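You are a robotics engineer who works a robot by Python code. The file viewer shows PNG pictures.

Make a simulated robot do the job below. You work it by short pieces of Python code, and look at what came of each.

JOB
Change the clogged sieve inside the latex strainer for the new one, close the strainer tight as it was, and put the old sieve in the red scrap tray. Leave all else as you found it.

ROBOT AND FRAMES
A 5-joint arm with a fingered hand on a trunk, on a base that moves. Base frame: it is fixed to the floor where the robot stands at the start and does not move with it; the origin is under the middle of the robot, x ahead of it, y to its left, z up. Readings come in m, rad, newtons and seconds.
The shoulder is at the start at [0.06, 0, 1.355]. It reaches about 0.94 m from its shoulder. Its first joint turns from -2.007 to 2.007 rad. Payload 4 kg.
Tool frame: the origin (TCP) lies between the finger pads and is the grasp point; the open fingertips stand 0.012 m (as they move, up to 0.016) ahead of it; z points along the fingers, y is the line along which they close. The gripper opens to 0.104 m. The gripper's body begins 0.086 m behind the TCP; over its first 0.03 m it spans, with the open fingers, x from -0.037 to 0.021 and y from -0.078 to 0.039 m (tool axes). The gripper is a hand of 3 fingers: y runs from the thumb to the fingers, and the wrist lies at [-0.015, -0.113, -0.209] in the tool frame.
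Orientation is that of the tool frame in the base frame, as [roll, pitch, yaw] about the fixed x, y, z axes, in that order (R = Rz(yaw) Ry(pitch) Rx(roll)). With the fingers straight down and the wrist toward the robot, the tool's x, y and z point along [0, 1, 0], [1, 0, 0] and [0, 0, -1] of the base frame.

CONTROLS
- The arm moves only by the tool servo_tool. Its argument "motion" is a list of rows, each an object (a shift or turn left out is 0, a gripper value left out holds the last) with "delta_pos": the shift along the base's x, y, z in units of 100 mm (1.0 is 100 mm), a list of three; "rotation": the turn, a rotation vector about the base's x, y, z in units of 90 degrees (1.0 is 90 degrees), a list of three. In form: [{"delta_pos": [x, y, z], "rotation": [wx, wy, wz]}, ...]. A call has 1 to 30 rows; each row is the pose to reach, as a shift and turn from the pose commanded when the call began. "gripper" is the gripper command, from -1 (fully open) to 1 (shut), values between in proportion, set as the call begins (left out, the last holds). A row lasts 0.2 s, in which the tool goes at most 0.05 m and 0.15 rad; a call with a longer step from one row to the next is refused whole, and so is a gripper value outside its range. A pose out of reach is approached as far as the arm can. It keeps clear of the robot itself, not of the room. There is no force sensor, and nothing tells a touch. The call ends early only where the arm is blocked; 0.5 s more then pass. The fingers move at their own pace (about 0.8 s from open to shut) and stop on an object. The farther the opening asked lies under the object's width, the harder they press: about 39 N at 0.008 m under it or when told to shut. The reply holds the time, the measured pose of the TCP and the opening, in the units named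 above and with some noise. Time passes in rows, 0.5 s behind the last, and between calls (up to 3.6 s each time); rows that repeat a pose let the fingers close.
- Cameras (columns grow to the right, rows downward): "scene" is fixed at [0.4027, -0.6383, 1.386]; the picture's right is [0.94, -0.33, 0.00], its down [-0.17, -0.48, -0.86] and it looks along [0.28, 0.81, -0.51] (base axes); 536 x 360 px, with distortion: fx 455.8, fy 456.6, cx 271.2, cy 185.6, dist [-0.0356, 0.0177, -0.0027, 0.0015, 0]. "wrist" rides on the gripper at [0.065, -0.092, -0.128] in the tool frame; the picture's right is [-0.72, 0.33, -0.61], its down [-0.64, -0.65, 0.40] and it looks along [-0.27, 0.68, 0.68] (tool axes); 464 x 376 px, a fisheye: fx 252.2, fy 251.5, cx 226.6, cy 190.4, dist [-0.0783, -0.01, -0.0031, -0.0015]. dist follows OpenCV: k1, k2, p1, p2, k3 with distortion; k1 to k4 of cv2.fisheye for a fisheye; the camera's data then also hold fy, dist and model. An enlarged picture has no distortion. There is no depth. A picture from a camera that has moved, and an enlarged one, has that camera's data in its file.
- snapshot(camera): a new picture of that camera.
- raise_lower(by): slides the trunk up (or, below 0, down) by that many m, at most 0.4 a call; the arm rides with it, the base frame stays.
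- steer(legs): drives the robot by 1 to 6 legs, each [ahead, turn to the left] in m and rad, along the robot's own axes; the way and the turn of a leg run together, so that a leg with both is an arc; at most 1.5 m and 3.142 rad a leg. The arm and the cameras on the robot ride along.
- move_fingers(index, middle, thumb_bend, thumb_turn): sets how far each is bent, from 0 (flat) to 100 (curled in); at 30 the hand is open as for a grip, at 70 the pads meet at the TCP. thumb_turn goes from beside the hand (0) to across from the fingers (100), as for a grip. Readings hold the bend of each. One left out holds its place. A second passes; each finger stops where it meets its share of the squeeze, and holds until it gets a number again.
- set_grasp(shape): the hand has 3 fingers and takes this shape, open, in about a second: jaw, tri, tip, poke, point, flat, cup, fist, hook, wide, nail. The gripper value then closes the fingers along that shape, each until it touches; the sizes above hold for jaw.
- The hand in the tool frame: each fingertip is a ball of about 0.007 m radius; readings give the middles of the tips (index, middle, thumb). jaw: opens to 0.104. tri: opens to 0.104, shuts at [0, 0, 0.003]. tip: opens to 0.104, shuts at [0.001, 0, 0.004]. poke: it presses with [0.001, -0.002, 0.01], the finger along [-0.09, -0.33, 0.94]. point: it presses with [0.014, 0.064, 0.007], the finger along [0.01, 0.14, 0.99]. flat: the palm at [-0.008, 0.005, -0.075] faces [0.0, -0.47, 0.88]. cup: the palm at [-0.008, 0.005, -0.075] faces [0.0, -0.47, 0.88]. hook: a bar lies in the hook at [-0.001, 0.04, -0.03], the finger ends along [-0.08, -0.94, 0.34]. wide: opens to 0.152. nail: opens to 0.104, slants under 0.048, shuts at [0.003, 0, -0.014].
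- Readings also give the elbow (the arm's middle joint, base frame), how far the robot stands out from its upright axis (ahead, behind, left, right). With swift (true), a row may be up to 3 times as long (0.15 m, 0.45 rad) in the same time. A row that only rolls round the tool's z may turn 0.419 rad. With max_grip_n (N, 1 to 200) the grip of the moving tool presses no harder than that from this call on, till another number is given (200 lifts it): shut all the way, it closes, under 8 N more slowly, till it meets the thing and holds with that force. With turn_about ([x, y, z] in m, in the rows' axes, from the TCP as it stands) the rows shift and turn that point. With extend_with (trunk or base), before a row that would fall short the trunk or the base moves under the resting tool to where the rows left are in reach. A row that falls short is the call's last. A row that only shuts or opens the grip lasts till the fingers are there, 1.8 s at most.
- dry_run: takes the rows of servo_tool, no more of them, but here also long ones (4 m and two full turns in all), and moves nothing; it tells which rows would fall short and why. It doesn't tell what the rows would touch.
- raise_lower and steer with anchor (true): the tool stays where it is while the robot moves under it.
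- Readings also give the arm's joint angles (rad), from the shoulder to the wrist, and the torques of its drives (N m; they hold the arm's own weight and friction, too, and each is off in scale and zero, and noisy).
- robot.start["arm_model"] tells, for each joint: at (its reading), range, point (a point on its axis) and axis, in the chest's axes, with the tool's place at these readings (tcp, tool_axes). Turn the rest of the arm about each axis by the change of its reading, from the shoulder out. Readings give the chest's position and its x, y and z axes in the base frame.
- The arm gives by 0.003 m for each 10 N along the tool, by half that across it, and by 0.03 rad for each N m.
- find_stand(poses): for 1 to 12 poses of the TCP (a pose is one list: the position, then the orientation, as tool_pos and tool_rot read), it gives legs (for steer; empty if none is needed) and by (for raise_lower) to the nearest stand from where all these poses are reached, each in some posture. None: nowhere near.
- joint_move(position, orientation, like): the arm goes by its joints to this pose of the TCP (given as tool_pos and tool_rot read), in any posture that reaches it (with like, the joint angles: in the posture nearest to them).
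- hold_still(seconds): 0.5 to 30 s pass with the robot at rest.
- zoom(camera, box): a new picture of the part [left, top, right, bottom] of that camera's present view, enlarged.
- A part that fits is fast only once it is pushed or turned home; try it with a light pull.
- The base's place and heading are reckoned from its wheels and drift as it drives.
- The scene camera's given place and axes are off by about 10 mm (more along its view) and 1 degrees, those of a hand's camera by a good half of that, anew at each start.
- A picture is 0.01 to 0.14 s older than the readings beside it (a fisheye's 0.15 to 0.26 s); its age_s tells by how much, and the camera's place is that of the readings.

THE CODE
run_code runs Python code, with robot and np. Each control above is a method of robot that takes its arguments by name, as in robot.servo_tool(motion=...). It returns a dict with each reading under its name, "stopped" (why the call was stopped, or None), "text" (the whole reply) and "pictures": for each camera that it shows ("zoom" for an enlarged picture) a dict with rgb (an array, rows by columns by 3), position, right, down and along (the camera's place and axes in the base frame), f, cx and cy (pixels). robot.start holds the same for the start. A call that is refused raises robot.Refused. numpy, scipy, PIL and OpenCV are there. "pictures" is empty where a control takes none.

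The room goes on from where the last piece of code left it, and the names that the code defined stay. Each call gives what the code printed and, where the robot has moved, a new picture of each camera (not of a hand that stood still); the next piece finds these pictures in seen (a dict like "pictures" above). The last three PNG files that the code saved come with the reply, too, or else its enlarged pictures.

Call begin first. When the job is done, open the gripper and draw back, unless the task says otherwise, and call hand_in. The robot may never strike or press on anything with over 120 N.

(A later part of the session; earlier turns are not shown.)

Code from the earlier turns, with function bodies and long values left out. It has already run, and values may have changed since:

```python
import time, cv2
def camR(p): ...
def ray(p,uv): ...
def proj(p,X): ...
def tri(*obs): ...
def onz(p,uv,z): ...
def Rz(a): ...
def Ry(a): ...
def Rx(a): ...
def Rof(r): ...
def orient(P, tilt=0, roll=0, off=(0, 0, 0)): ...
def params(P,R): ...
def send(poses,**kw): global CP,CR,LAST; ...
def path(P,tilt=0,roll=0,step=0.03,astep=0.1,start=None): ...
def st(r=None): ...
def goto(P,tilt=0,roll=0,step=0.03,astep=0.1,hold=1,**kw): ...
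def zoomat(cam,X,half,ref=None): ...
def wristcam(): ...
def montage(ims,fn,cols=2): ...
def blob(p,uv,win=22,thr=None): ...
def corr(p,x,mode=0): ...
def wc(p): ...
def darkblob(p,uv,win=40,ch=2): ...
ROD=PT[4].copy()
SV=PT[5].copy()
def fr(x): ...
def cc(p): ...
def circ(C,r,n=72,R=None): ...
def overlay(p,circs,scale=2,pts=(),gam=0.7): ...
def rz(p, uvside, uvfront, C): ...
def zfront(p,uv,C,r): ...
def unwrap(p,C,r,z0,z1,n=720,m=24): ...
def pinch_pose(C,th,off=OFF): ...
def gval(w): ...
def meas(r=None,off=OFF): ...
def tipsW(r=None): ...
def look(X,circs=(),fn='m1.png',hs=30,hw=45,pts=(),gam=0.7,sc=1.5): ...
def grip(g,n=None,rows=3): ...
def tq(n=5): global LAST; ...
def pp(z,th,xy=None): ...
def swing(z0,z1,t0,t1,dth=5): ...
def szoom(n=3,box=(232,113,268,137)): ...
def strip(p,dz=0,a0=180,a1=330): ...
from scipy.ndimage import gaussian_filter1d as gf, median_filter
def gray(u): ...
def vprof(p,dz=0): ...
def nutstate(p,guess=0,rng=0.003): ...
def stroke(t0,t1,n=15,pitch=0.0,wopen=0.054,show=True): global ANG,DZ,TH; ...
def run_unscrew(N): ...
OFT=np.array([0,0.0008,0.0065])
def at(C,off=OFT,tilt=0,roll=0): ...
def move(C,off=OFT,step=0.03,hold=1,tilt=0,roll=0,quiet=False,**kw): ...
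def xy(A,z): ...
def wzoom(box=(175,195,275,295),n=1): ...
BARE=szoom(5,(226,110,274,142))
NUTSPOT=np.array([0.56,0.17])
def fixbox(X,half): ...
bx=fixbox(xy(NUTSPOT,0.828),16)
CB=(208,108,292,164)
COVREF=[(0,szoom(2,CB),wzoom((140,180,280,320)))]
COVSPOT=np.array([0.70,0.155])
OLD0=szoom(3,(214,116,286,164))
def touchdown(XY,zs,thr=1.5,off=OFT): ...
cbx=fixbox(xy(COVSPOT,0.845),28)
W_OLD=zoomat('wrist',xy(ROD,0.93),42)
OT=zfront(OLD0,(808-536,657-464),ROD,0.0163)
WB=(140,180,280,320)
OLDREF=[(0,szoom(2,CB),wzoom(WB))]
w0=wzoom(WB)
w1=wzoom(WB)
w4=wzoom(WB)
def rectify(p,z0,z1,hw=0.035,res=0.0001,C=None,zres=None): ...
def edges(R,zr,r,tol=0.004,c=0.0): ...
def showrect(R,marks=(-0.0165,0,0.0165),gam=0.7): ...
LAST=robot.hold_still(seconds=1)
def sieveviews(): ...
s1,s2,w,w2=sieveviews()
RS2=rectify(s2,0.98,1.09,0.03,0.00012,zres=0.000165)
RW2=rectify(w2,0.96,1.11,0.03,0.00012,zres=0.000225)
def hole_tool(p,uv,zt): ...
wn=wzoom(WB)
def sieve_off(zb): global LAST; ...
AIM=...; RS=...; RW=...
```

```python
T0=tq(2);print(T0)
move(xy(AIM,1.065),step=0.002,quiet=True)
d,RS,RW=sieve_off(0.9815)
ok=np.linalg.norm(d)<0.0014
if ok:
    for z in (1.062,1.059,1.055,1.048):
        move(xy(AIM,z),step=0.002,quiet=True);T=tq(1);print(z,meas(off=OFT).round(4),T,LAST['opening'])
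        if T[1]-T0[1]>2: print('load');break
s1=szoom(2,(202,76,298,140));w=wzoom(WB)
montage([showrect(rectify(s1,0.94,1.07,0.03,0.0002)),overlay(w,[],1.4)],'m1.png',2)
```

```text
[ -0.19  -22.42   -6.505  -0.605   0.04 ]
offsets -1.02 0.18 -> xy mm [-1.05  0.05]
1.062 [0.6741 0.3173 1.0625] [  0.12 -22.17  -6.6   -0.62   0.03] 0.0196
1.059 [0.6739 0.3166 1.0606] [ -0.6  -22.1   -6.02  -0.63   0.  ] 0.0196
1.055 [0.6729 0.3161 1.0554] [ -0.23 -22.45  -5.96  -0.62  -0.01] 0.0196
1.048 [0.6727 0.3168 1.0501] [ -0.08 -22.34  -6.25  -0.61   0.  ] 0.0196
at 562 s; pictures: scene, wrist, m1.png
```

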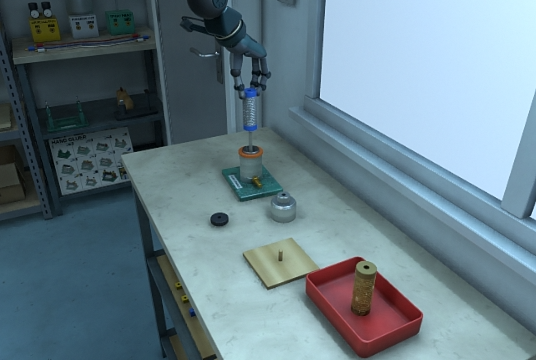

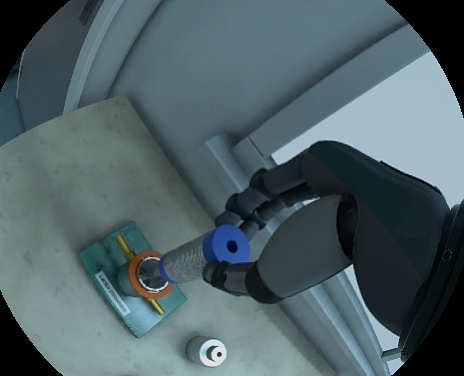

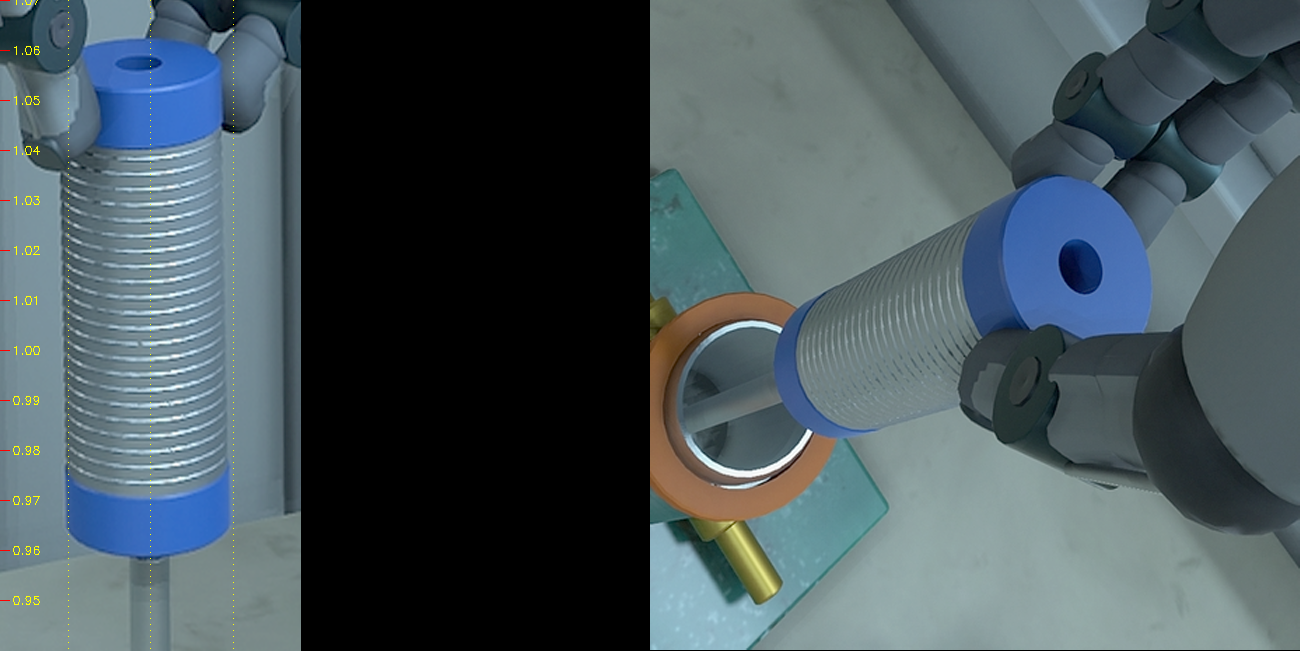

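```python
AIM=AIM+0.002*RS[3]
move(xy(AIM,1.03),step=0.003,quiet=True);print(tq(1))
move(xy(AIM,1.005),step=0.003,quiet=True,hold=2);print(tq(1))
def top_off(zt):
    global LAST
    LAST=robot.hold_still(seconds=0.6)
    s1=szoom(2,(202,96,298,160));w=wzoom((135,200,265,330),2)
    RS=rectify(s1,zt-0.115,zt+0.01,0.032,0.00012,zres=0.0002);RW=rectify(w,zt-0.14,zt+0.02,0.032,0.00012,zres=0.00025)
    return RS,RW
RS,RW=top_off(1.013)
print('scene top',edges(RS,(0.98,0.99),0.0163),'bottom',edges(RS,(0.922,0.929),0.0165))
print('wrist mid',edges(RW,(0.955,0.965),0.0163),'bottom',edges(RW,(0.918,0.926),0.0165))
montage([showrect(x) for x in (RS,RW)],'m1.png',2)
```

```text
[ -0.01 -23.19  -6.11  -0.7    0.  ]
[ -0.11 -22.77  -6.46  -0.93   0.03]
scene top (np.float64(0.4000000000005527), np.float64(16.200000000000276)) bottom (np.float64(0.4000000000005527), np.float64(16.440000000000282))
wrist mid (np.float64(-0.37999999999946066), np.float64(16.140000000000274)) bottom (np.float64(1.0000000000005629), np.float64(17.520000000000298))
at 567 s; pictures: scene, wrist, m1.png
```

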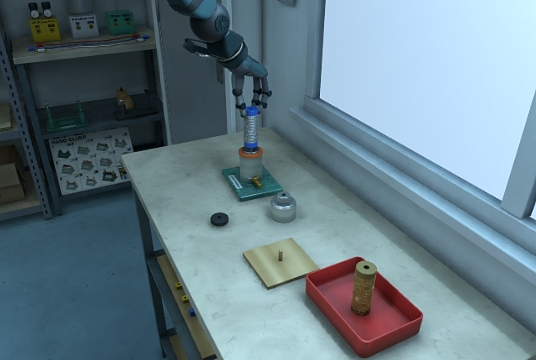

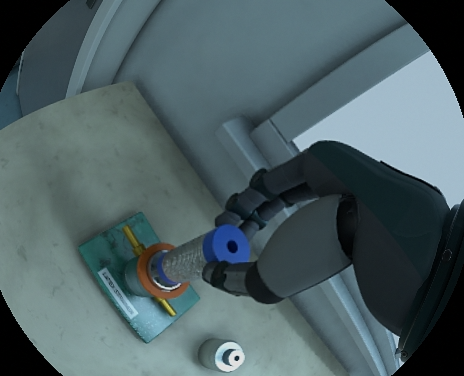

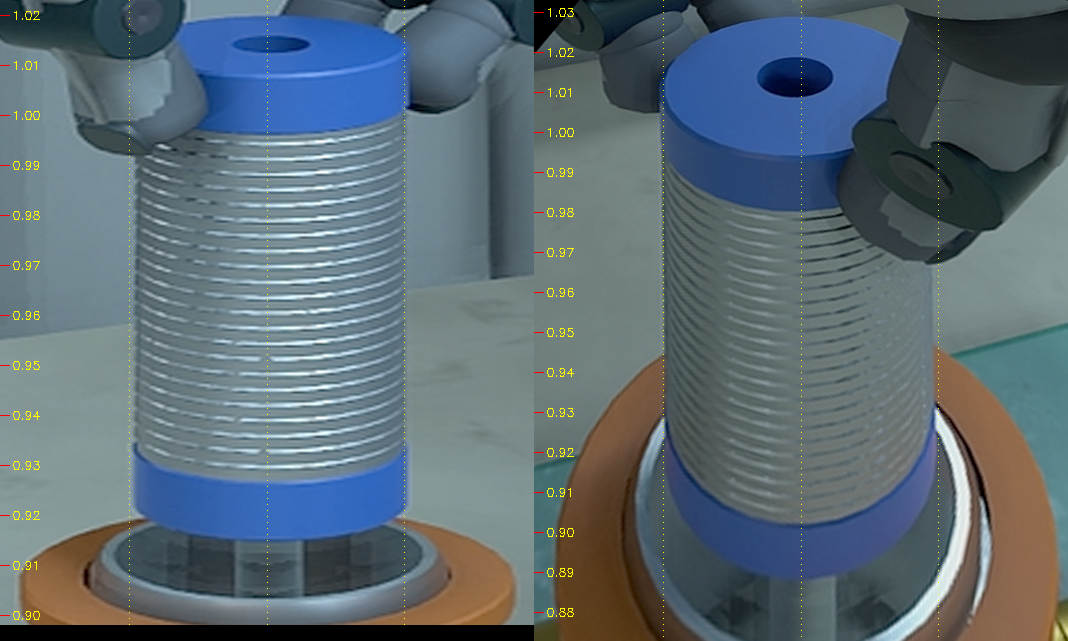

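```python
AIM=AIM-0.0003*RS[3]+0.0004*RW[3]
T0=tq(2)
for z in (0.998,0.992,0.986,0.981,0.976,0.97,0.96,0.948,0.938,0.933,0.931,0.9295,0.928,0.9265):
    move(xy(AIM,z),step=0.003,quiet=True);T=tq(2);print(z,meas(off=OFT).round(4),T,LAST['opening'])
    if T[1]-T0[1]>2: print('load');break
s1=szoom(3,(214,116,286,164))
montage([overlay(p,[(xy(ROD,OT),0.0163)],1.5) for p in (s1,OLD0)],'m1.png',2)
```

```text
0.998 [0.6744 0.316  0.9991] [  0.175 -22.735  -5.72   -0.615  -0.035] 0.0196
0.992 [0.673  0.3167 0.9933] [  0.095 -22.99   -6.025  -0.645  -0.01 ] 0.0197
0.986 [0.6746 0.3161 0.9861] [ -0.095 -22.635  -5.575  -0.61   -0.005] 0.0196
0.981 [0.6745 0.3161 0.9815] [  0.115 -22.735  -6.02   -0.66    0.02 ] 0.0194
0.976 [0.6741 0.3151 0.977 ] [ -0.12  -22.735  -5.615  -0.585   0.   ] 0.0194
0.97 [0.6743 0.3149 0.9716] [ -0.04  -23.245  -5.885  -0.69   -0.025] 0.0193
0.96 [0.6742 0.3147 0.962 ] [  0.245 -23.3    -5.49   -0.66   -0.015] 0.0205
0.948 [0.6754 0.3161 0.9507] [ -0.26  -23.2    -5.755  -0.64    0.015] 0.0205
0.938 [0.6744 0.3155 0.939 ] [  0.405 -23.315  -5.5    -0.64   -0.035] 0.0205
0.933 [0.6748 0.3162 0.9339] [  0.095 -23.635  -5.915  -0.68   -0.045] 0.0205
0.931 [0.6747 0.3166 0.9337] [ -0.08  -23.14   -5.36   -0.625   0.005] 0.0205
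0.9295 [0.674  0.3167 0.9312] [ -0.37  -23.51   -5.485  -0.71    0.05 ] 0.0206
0.928 [0.6739 0.3168 0.9308] [ -0.33  -20.945  -5.23   -0.43   -0.03 ] 0.0207
load
at 594 s; pictures: scene, wrist, m1.png
```

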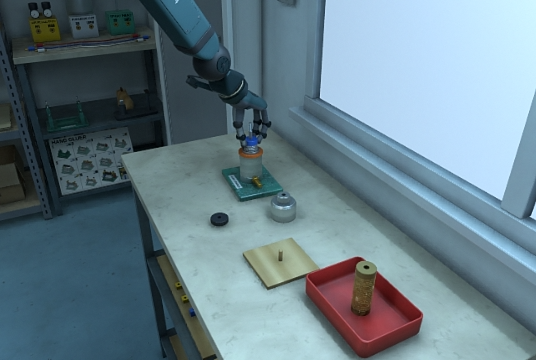

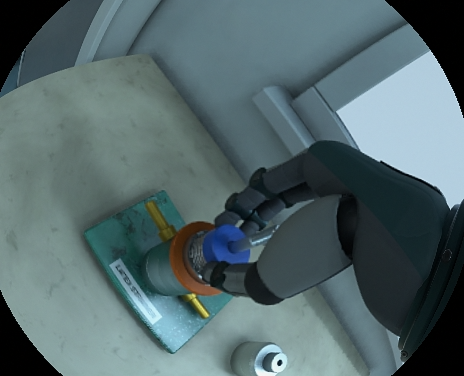

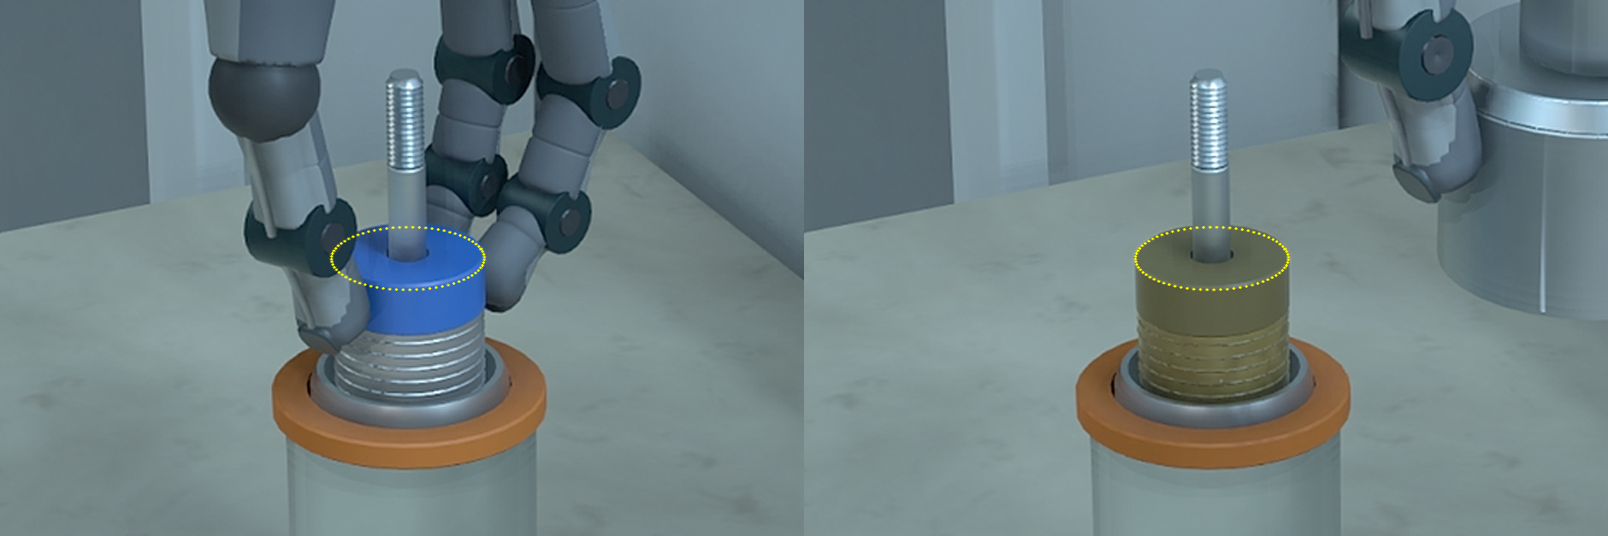

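```python
move(xy(AIM,0.929),step=0.002,quiet=True)
grip(gval(0.056),rows=3)
move(xy(AIM,0.96),step=0.01)
move(xy(AIM,1.03),step=0.02)
NEW0=szoom(3,(214,116,286,164))
move(xy(COVSPOT,1.03),step=0.03,gripper=gval(0.078))
move(xy(COVSPOT,0.92),step=0.03,hold=3)
cs_=szoom(2,cbx);cw=zoomat('wrist',xy(COVSPOT,0.85),45)
CTOP=0.8145+0.0536
cs=[(xy(COVSPOT,CTOP),0.014),(xy(COVSPOT,CTOP),0.0047),(xy(COVSPOT,0.8145),0.028)]
montage([overlay(p,[(xy(ROD,OT),0.0163)],1.5) for p in (NEW0,OLD0)]+[overlay(p,cs,1.5) for p in (cs_,cw)],'m1.png',2)
```

```text
t 597.1 pos [0.6743, 0.3148, 0.9685] err mm [ 0.4 -1.   2. ] rot err [ 0.001  0.003 -0.004] open 0.0543 tq [0.21, -22.37, -0.37, -5.93, 0.03, -0.45, -0.05]
t 598.5 pos [0.6733, 0.3153, 1.0378] err mm [-0.6 -0.5  1.3] rot err [ 0.001  0.003 -0.004] open 0.0543 tq [-0.31, -21.95, 0.18, -6.22, 0.08, -0.49, -0.01]
t 600.4 pos [0.699, 0.1555, 1.0382] err mm [-0.2  0.7  1.7] rot err [ 0.002 -0.003 -0.003] open 0.0806 tq [0.35, -21.34, -0.41, -5.97, 0.03, -0.52, -0.01]
t 601.9 pos [0.6986, 0.155, 0.9286] err mm [-0.6  0.2  2.1] rot err [ 0.003  0.001 -0.002] open 0.0806 tq [-0.2, -22.44, -0.48, -4.83, 0.12, -0.65, 0.04]
at 602 s; pictures: scene, wrist, m1.png
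```

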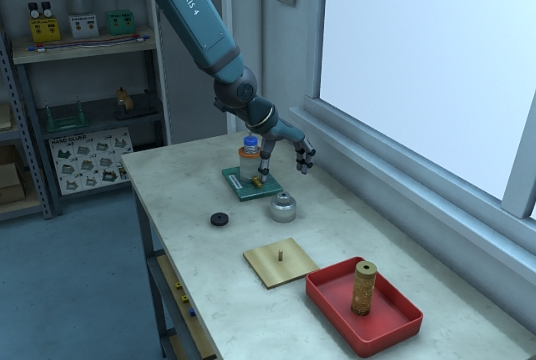

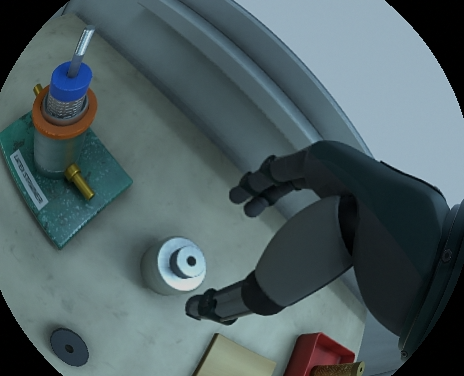

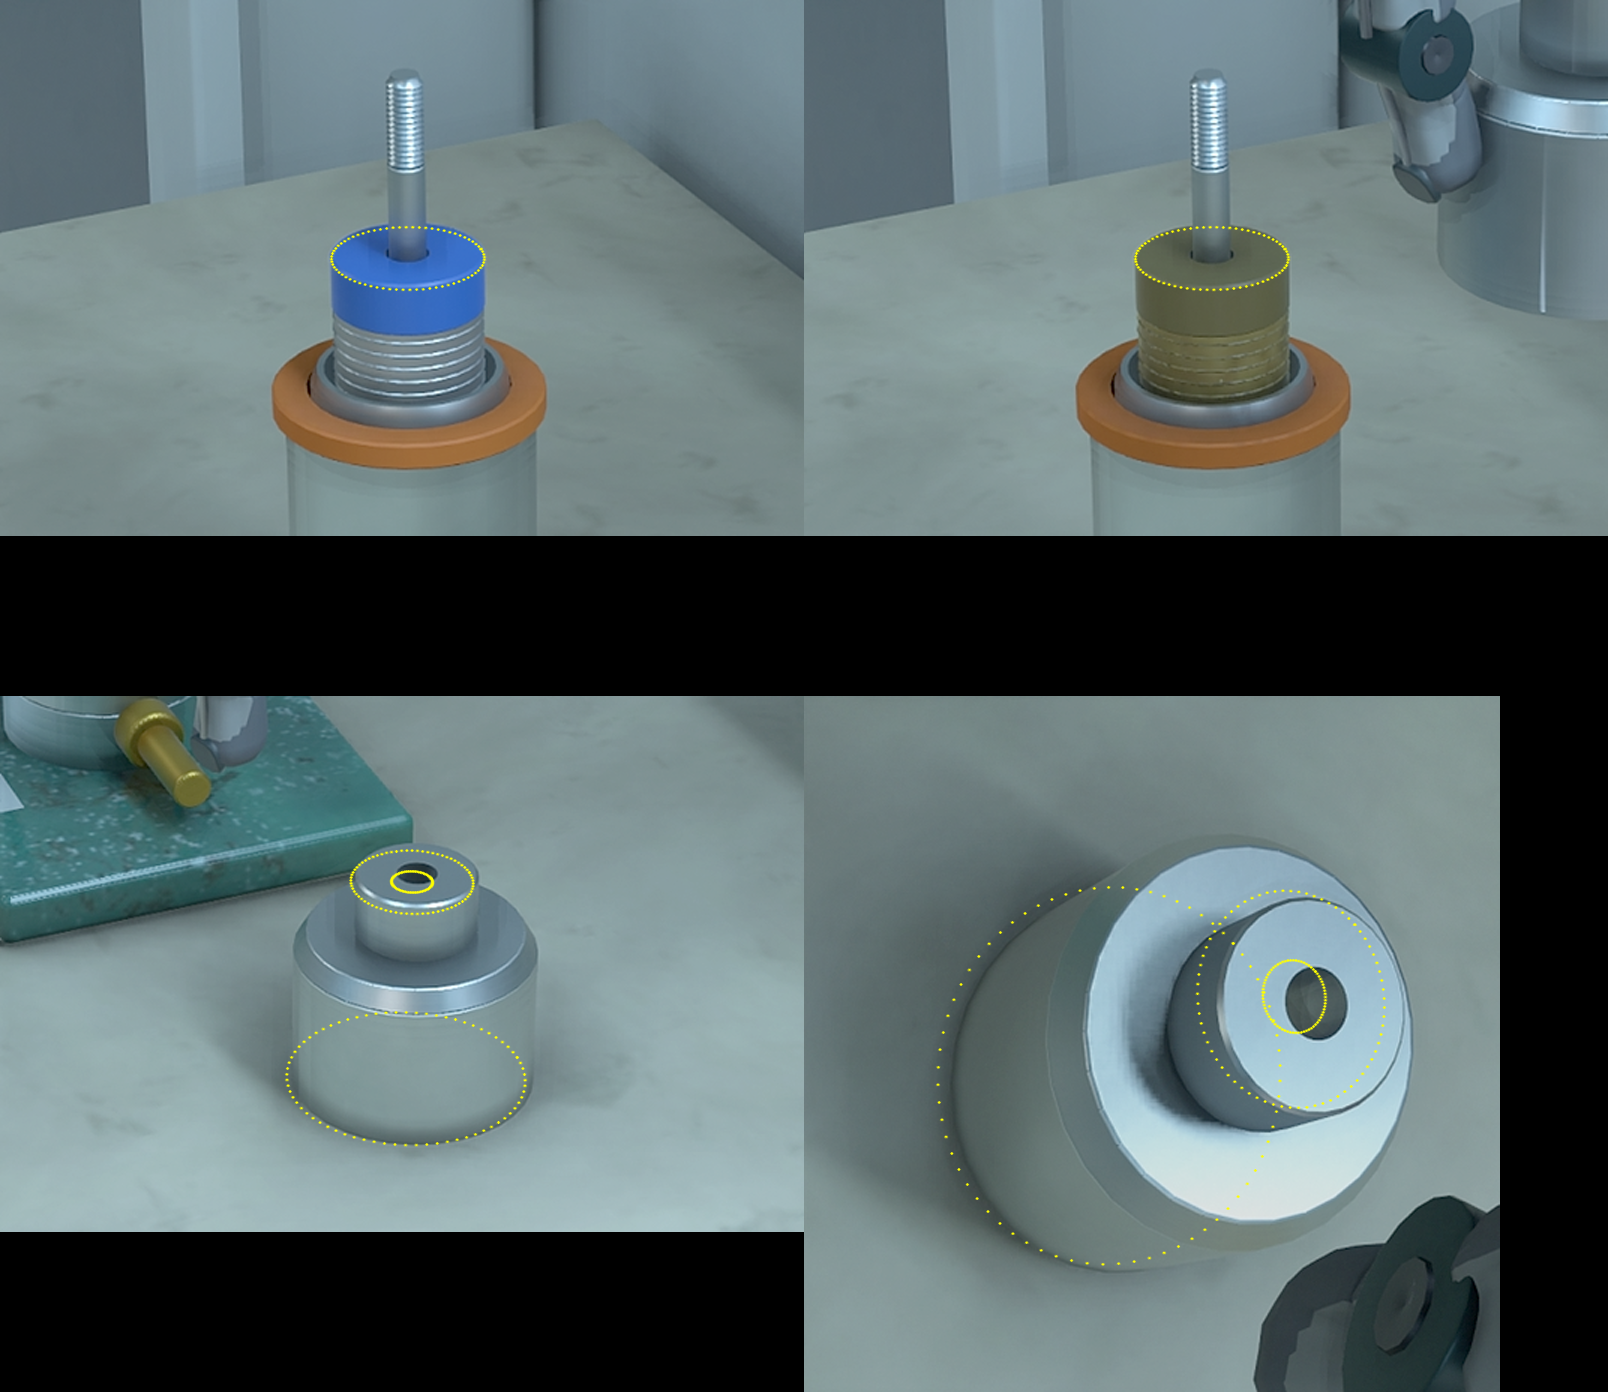

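```python
COVC,res=tri((cc(cs_),(417/1.5,(873-696)/1.5)),(cc(cw),((1316-804)/1.5,(1003-696)/1.5)));print(COVC,res)
move(xy(COVSPOT,1.03),step=0.03)
move(xy(ROD,1.03),step=0.03,hold=3);LAST=robot.hold_still(seconds=0.6)
W_NEW=zoomat('wrist',xy(ROD,0.93),42)
ims=[]
for p in (OLD0,NEW0): ims.append(showrect(rectify(p,0.90,0.985,0.024,0.00012,zres=0.00011),marks=(-0.0165,0,0.0165)))
for p in (W_OLD,W_NEW): ims.append(showrect(rectify(p,0.87,0.99,0.024,0.00012,zres=0.000155)))
montage(ims,'m1.png',4)
for p in (OLD0,NEW0):
    R_=rectify(p,0.90,0.985,0.024,0.00012);print(edges(R_,(0.928,0.936),0.0165,0.002),edges(R_,(0.946,0.955),0.004,0.002))
for p in (W_OLD,W_NEW):
    R_=rectify(p,0.87,0.99,0.024,0.00012);print(edges(R_,(0.928,0.936),0.0165,0.002),edges(R_,(0.962,0.972),0.004,0.002))
```

```text
[0.7002 0.1529 0.8713] [0.0003, 0.0003]
t 603.3 pos [0.6997, 0.1552, 1.0373] err mm [0.5 0.4 0.8] rot err [ 0.001  0.001 -0.002] open 0.0806 tq [-0.03, -20.97, -0.31, -5.74, 0.05, -0.49, 0.03]
t 605.2 pos [0.6727, 0.3133, 1.0372] err mm [ 0.2 -0.4  0.7] rot err [-0.001  0.001 -0.   ] open 0.0806 tq [-0.56, -22.52, -0.6, -5.34, 0.03, -0.66, 0.02]
(np.float64(0.05999999999971306), np.float64(16.379999999999804)) (np.float64(-0.060000000000283785), np.float64(4.0199999999999525))
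(np.float64(-0.060000000000283785), np.float64(16.379999999999804)) (np.float64(-0.12000000000028307), np.float64(3.9599999999999533))
(np.float64(-0.18000000000028063), np.float64(15.899999999999814)) (np.float64(0.11999999999971409), np.float64(2.1599999999999744))
(np.float64(-0.4800000000002788), np.float64(16.07999999999981)) (np.float64(0.1799999999997134), np.float64(2.2199999999999736))
at 606 s; pictures: scene, wrist, m1.png
```

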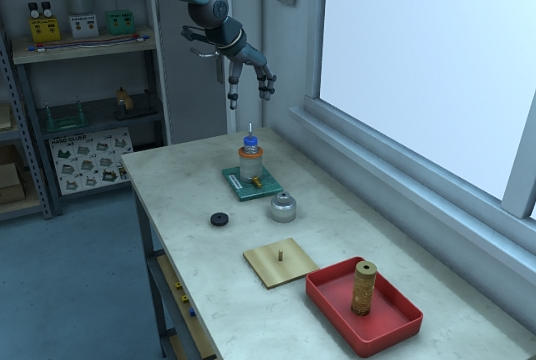

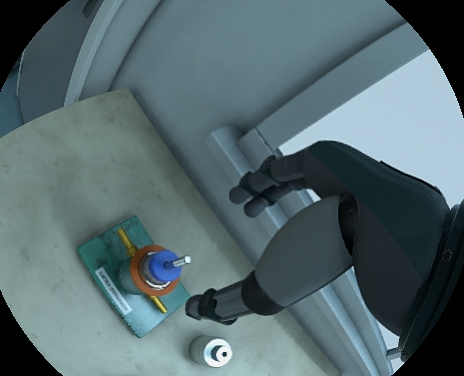

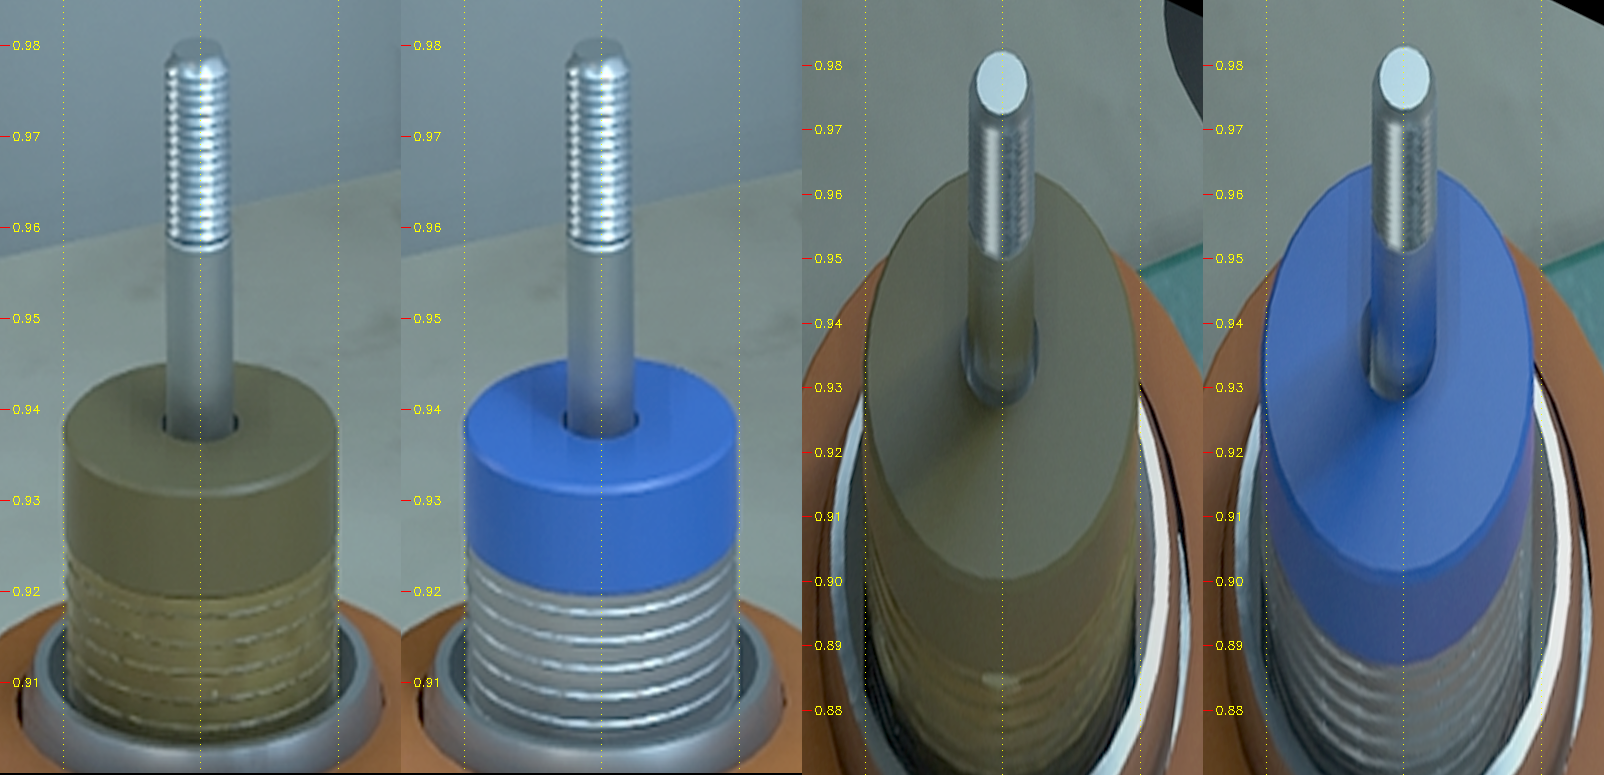

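```python
OFT2=np.array([0,-0.0005,0.0065])
move(xy(COVC,1.03),off=OFT2,step=0.03)
move(xy(COVC,0.88),off=OFT2,step=0.025)
move(xy(COVC,0.8425),off=OFT2,step=0.008,hold=2)
c0=wzoom(WB)
r=grip(1,18);st();print(r['fingertips'])
move(xy(COVC,0.86),off=OFT2,step=0.004)
move(xy(COVC,1.03),off=OFT2,step=0.02)
AIM=ROD[:2].copy()
move(xy(AIM,1.03),off=OFT2,step=0.02)
move(xy(AIM,1.012),off=OFT2,step=0.005,hold=2)
def covviews(zb):
    global LAST
    LAST=robot.hold_still(seconds=0.6)
    s1=szoom(2,(202,88,298,152));w=wzoom((125,185,275,335),2)
    RS=rectify(s1,zb-0.05,zb+0.065,0.04,0.00012,zres=0.00017);RW=rectify(w,zb-0.12,zb+0.07,0.04,0.00012,zres=0.00028)
    return RS,RW
RS,RW=covviews(0.986)
montage([showrect(x,marks=(-0.028,0,0.028)) for x in (RS,RW)],'m1.png',2)
montage([overlay(c0,[],1),overlay(wzoom(WB),[],1),overlay(COVREF[-1][2],[],1)],'m2.png',3)
```

```text
t 607.5 pos [0.7025, 0.1541, 1.0384] err mm [1.8 1.1 1.9] rot err [ 0.002 -0.004  0.   ] open 0.0806 tq [0.08, -21.08, -0.89, -5.68, 0.04, -0.5, 0.0]
t 609.2 pos [0.7007, 0.1531, 0.8885] err mm [-0.   0.1  2. ] rot err [-0.001  0.    -0.001] open 0.0806 tq [0.12, -22.6, -0.1, -4.3, 0.03, -0.68, -0.1]
t 610.7 pos [0.7017, 0.1535, 0.8495] err mm [1.  0.5 0.5] rot err [-0.001 -0.002 -0.001] open 0.0806 tq [-0.2, -23.1, -0.28, -3.96, 0.02, -0.75, 0.05]
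t 613.0 pos [0.7018, 0.1535, 0.8494] err mm [1.1 0.5 0.4] rot err [-0.001 -0.002 -0.001] open 0.0459 tq [0.0, -22.36, -0.49, -4.79, 0.03, -0.55, 0.03]
[[0.0095, 0.0286, 0.0044], [-0.0093, 0.0269, 0.0042], [0.0, -0.0357, 0.0029]]
t 614.4 pos [0.6999, 0.1533, 0.8679] err mm [-0.8  0.3  1.4] rot err [-0.001 -0.002 -0.001] open 0.0451 tq [-0.22, -23.27, -0.39, -5.44, 0.06, -0.68, -0.01]
t 616.9 pos [0.7004, 0.1527, 1.0378] err mm [-0.3 -0.3  1.3] rot err [-0.001 -0.002 -0.001] open 0.0452 tq [-0.43, -21.51, 0.0, -6.54, 0.04, -0.73, 0.01]
t 619.2 pos [0.6732, 0.3133, 1.0393] err mm [-0.5 -1.   2.8] rot err [ 0.002  0.004 -0.003] open 0.0446 tq [-0.29, -23.32, -0.75, -6.1, -0.01, -0.84, 0.07]
t 620.5 pos [0.6734, 0.3141, 1.0195] err mm [-0.3 -0.2  1. ] rot err [ 0.002  0.004 -0.003] open 0.0443 tq [-0.14, -23.8, -0.1, -6.08, 0.11, -0.78, 0.05]
at 621 s; pictures: scene, wrist, m1.png, m2.png
```

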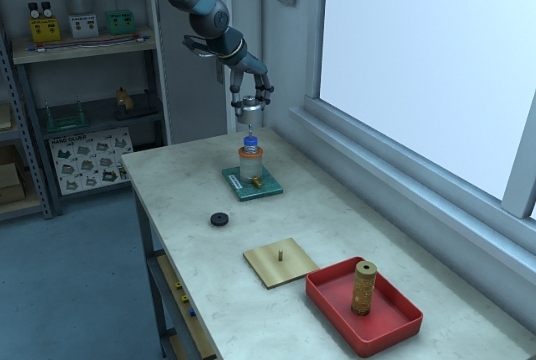

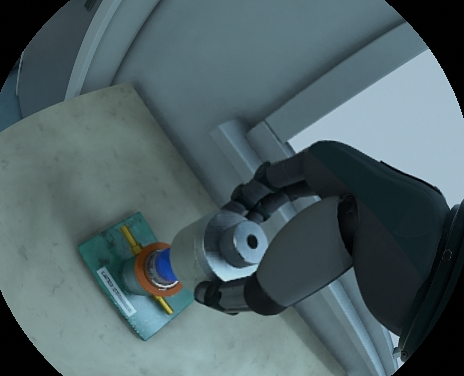

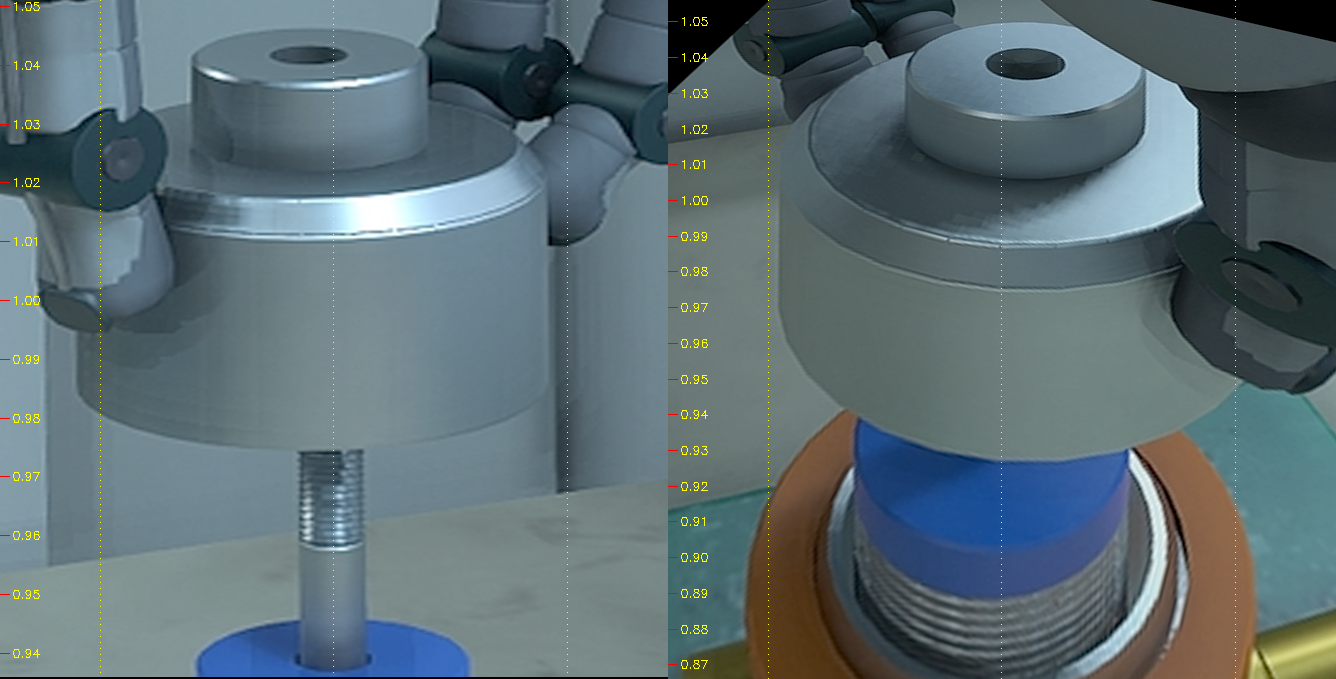

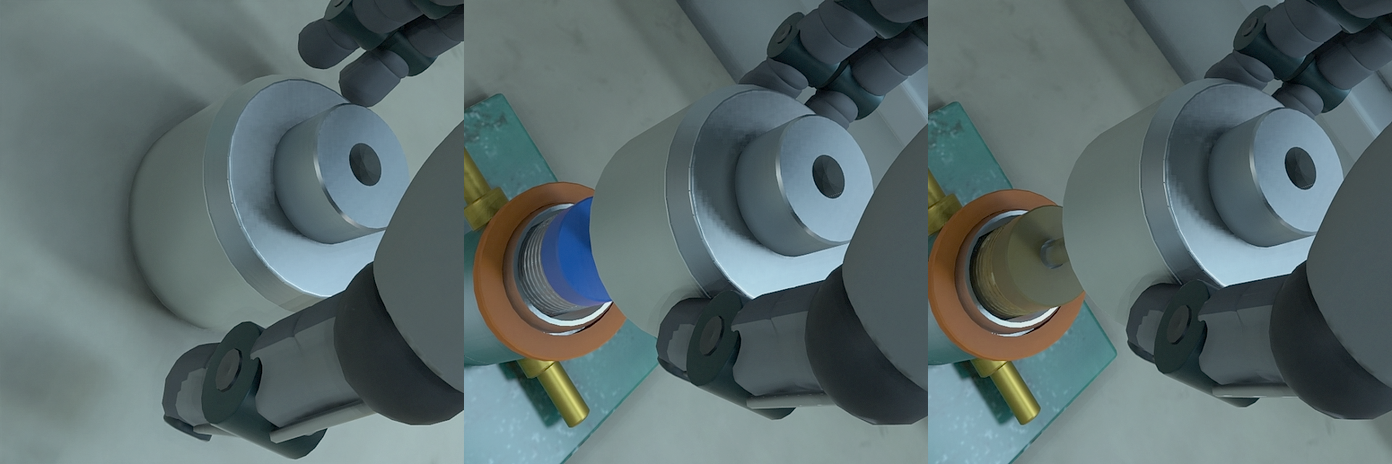

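```python
AIM=AIM+np.array([0.0035,0.0026])
move(xy(AIM,1.005),off=OFT2,step=0.004)
T0=tq(2);print(T0)
move(xy(AIM,0.984),off=OFT2,step=0.003,hold=2);print(tq(1))
def cov_off(zg):
    zb=zg-0.026;RS,RW=covviews(zb)
    a=edges(RS,(zb+0.045,zb+0.052),0.014,0.003);a2=edges(RS,(zb+0.002,zb+0.008),0.028,0.003)
    b=edges(RW,(zb+0.043,zb+0.049),0.0141,0.003);g=edges(RW,(0.893,0.903),0.0303,0.002)
    print('scene neck',np.round(a,2),'skirt',np.round(a2,2),'wrist neck',np.round(b,2),'gasket',np.round(g,2))
    return RS,RW
RS,RW=cov_off(0.984)
montage([showrect(x,marks=(-0.028,0,0.028)) for x in (RS,RW)],'m1.png',2)
```

```text
t 622.2 pos [0.6765, 0.3176, 1.0116] err mm [-0.7  0.7  0.1] rot err [ 0.002  0.004 -0.004] open 0.0443 tq [-0.16, -24.07, -0.43, -6.41, 0.06, -0.94, -0.07]
[ -0.205 -23.67   -6.345  -0.705   0.02 ]
t 625.2 pos [0.6782, 0.316, 0.9916] err mm [ 1.  -0.9  1.1] rot err [ 0.002  0.004 -0.004] open 0.0444 tq [-0.04, -23.93, -0.29, -5.66, -0.03, -0.81, 0.02]
[ -0.16 -23.74  -6.2   -0.74   0.05]
scene neck [ 0.5 14.1] skirt [ 0.56 28.2 ] wrist neck [ 0.14 13.86] gasket [ 1.16 30.12]
at 626 s; pictures: scene, wrist, m1.png
```

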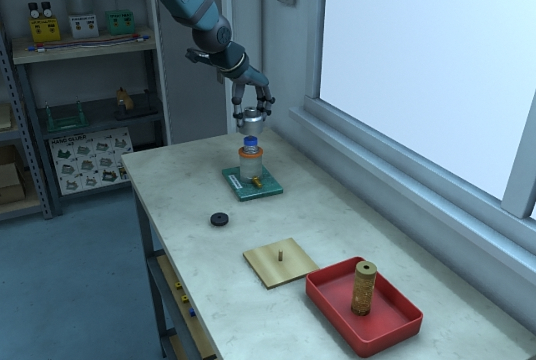

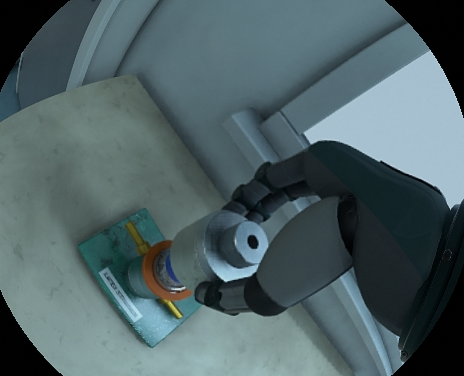

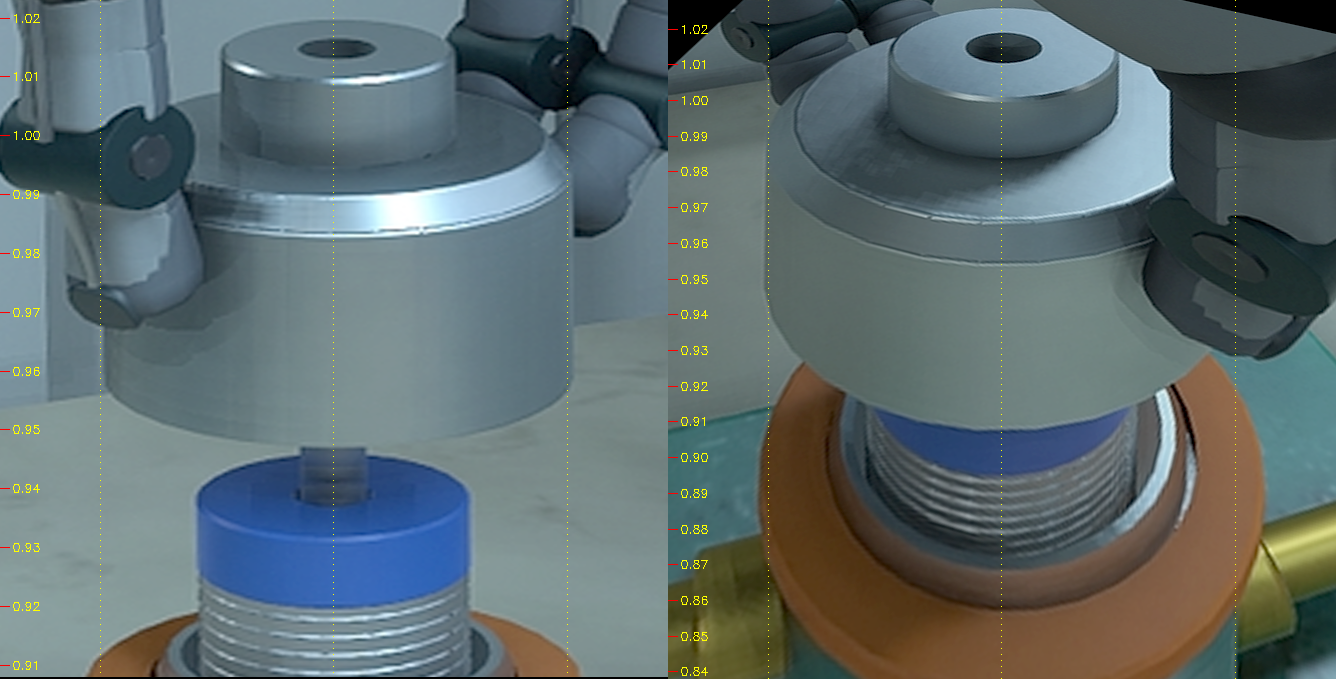

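```python
AIM=AIM+np.array([-0.0007,-0.0002])
for z in (0.979,0.976,0.973,0.970,0.967,0.963,0.957,0.95,0.943,0.939,0.9365,0.935,0.9335,0.932,0.9305):
    move(xy(AIM,z),off=OFT2,step=0.003,quiet=True);T=tq(2);print(z,meas(off=OFT2).round(4),T,LAST['opening'])
    if T[1]-T0[1]>2.6: print('load');break
s1=szoom(3,CB)
montage([overlay(p,[],1.5) for p in (s1,COVREF[0][1])],'m1.png',2)
```

```text
0.979 [0.6763 0.3169 0.9815] [  0.175 -23.69   -6.455  -0.78   -0.035] 0.0448
0.976 [0.6759 0.3146 0.9772] [ -0.07  -23.9    -6.34   -0.775   0.05 ] 0.0442
0.973 [0.6756 0.3167 0.9741] [  0.25  -23.965  -6.165  -0.78    0.03 ] 0.0445
0.97 [0.6759 0.3179 0.9714] [  0.09  -23.645  -5.9    -0.795   0.065] 0.0449
0.967 [0.6769 0.3148 0.9682] [  0.04  -23.705  -6.255  -0.74    0.045] 0.045
0.963 [0.6765 0.3167 0.963 ] [ -0.19  -23.86   -6.25   -0.745   0.01 ] 0.045
0.957 [0.6756 0.316  0.959 ] [ -0.135 -23.61   -5.835  -0.75   -0.025] 0.045
0.95 [0.6774 0.316  0.9521] [ -0.16  -23.805  -5.94   -0.765  -0.02 ] 0.045
0.943 [0.6766 0.3154 0.9446] [ -0.14  -24.085  -5.895  -0.8     0.005] 0.0451
0.939 [0.6754 0.316  0.9392] [ -0.275 -23.955  -5.875  -0.77    0.03 ] 0.0451
0.9365 [0.6768 0.3165 0.9378] [ -0.005 -24.255  -6.04   -0.765   0.05 ] 0.0451
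0.935 [0.6773 0.3171 0.9359] [ -0.22  -24.12   -6.025  -0.715   0.005] 0.0451
0.9335 [0.6764 0.3175 0.935 ] [ -0.305 -24.345  -5.765  -0.695   0.025] 0.0451
0.932 [0.6754 0.3154 0.9346] [  0.37  -21.035  -3.955  -0.065  -0.105] 0.0451
load
at 651 s; pictures: scene, wrist, m1.png
```

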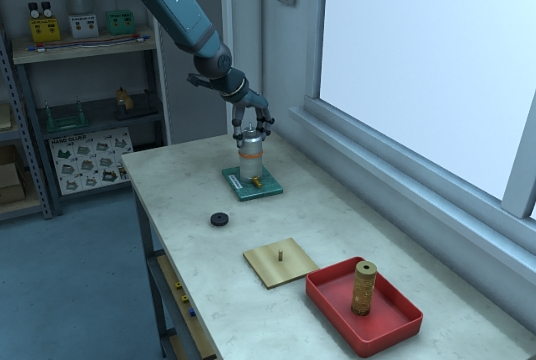

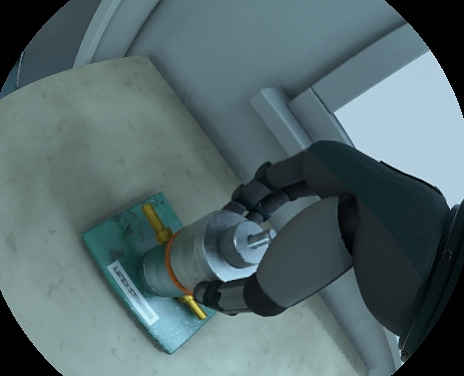

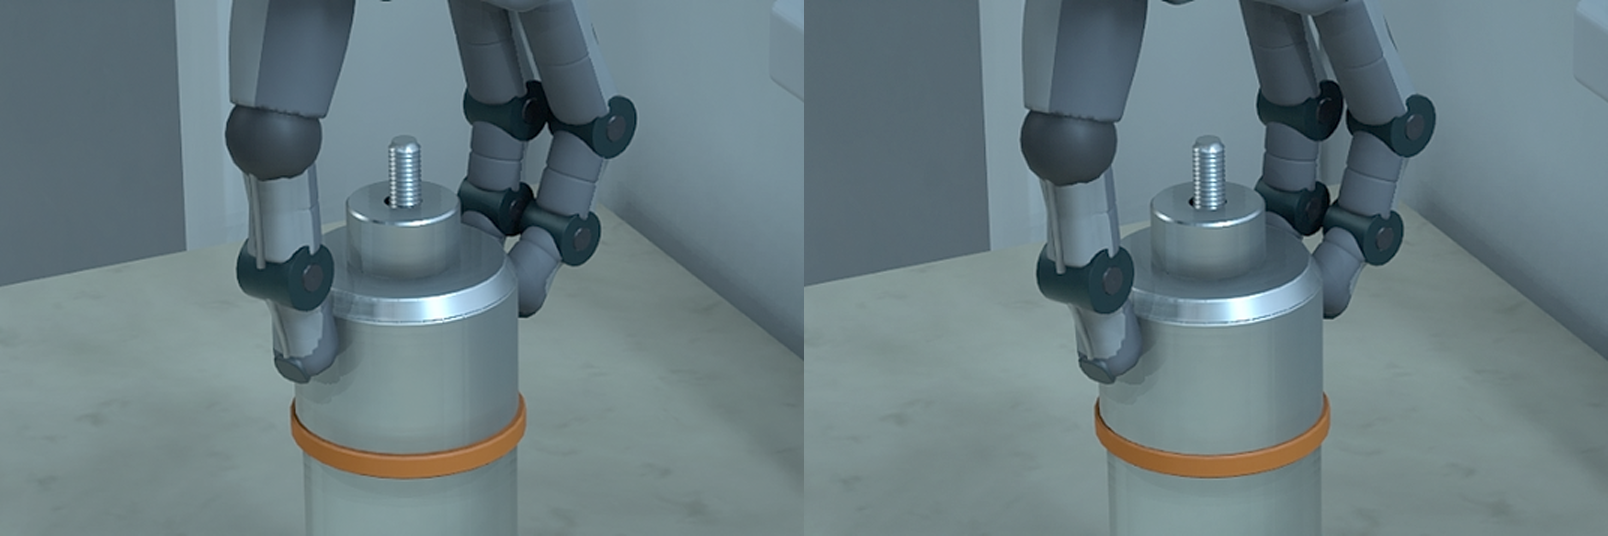

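```python
move(xy(AIM,0.933),off=OFT2,step=0.002,quiet=True)
grip(gval(0.078),rows=3)
move(xy(AIM,0.97),off=OFT2,step=0.012)
move(xy(AIM,1.03),off=OFT2,step=0.02)
move(xy(NUTSPOT,1.03),step=0.03,gripper=gval(0.056))
BARE2=szoom(5,(226,110,274,142))
move(xy(NUTSPOT,0.87),step=0.03,hold=3);LAST=robot.hold_still(seconds=0.6)
ns=szoom(2,bx);nw=zoomat('wrist',xy(NUTSPOT,0.83),38)
montage([showrect(rectify(p,0.93,0.985,0.032,0.0001)) for p in (BARE,BARE2)],'m1.png',2)
montage([overlay(p,[(xy(NUTSPOT,0.830),0.0195)],1.5) for p in (ns,nw)],'m2.png',2)
```

```text
t 654.1 pos [0.6761, 0.3163, 0.9786] err mm [-0.4 -0.4  2.1] rot err [ 0.002  0.004 -0.005] open 0.0797 tq [-0.34, -22.58, -0.22, -5.75, -0.01, -0.49, 0.04]
t 655.2 pos [0.677, 0.3168, 1.0389] err mm [0.5 0.1 2.4] rot err [ 0.002  0.004 -0.005] open 0.0797 tq [-0.09, -21.46, -0.25, -6.12, 0.08, -0.5, -0.04]
t 657.2 pos [0.5586, 0.1699, 1.038] err mm [-0.6  0.1  1.5] rot err [ 0.001 -0.003  0.002] open 0.0545 tq [0.22, -17.45, 0.05, -3.3, 0.08, -0.49, -0.08]
t 659.0 pos [0.5599, 0.169, 0.8778] err mm [ 0.7 -0.8  1.3] rot err [ 0.    -0.002  0.002] open 0.0545 tq [-0.1, -19.35, -0.26, -1.84, 0.11, -0.7, -0.02]
at 660 s; pictures: scene, wrist, m1.png, m2.png
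```

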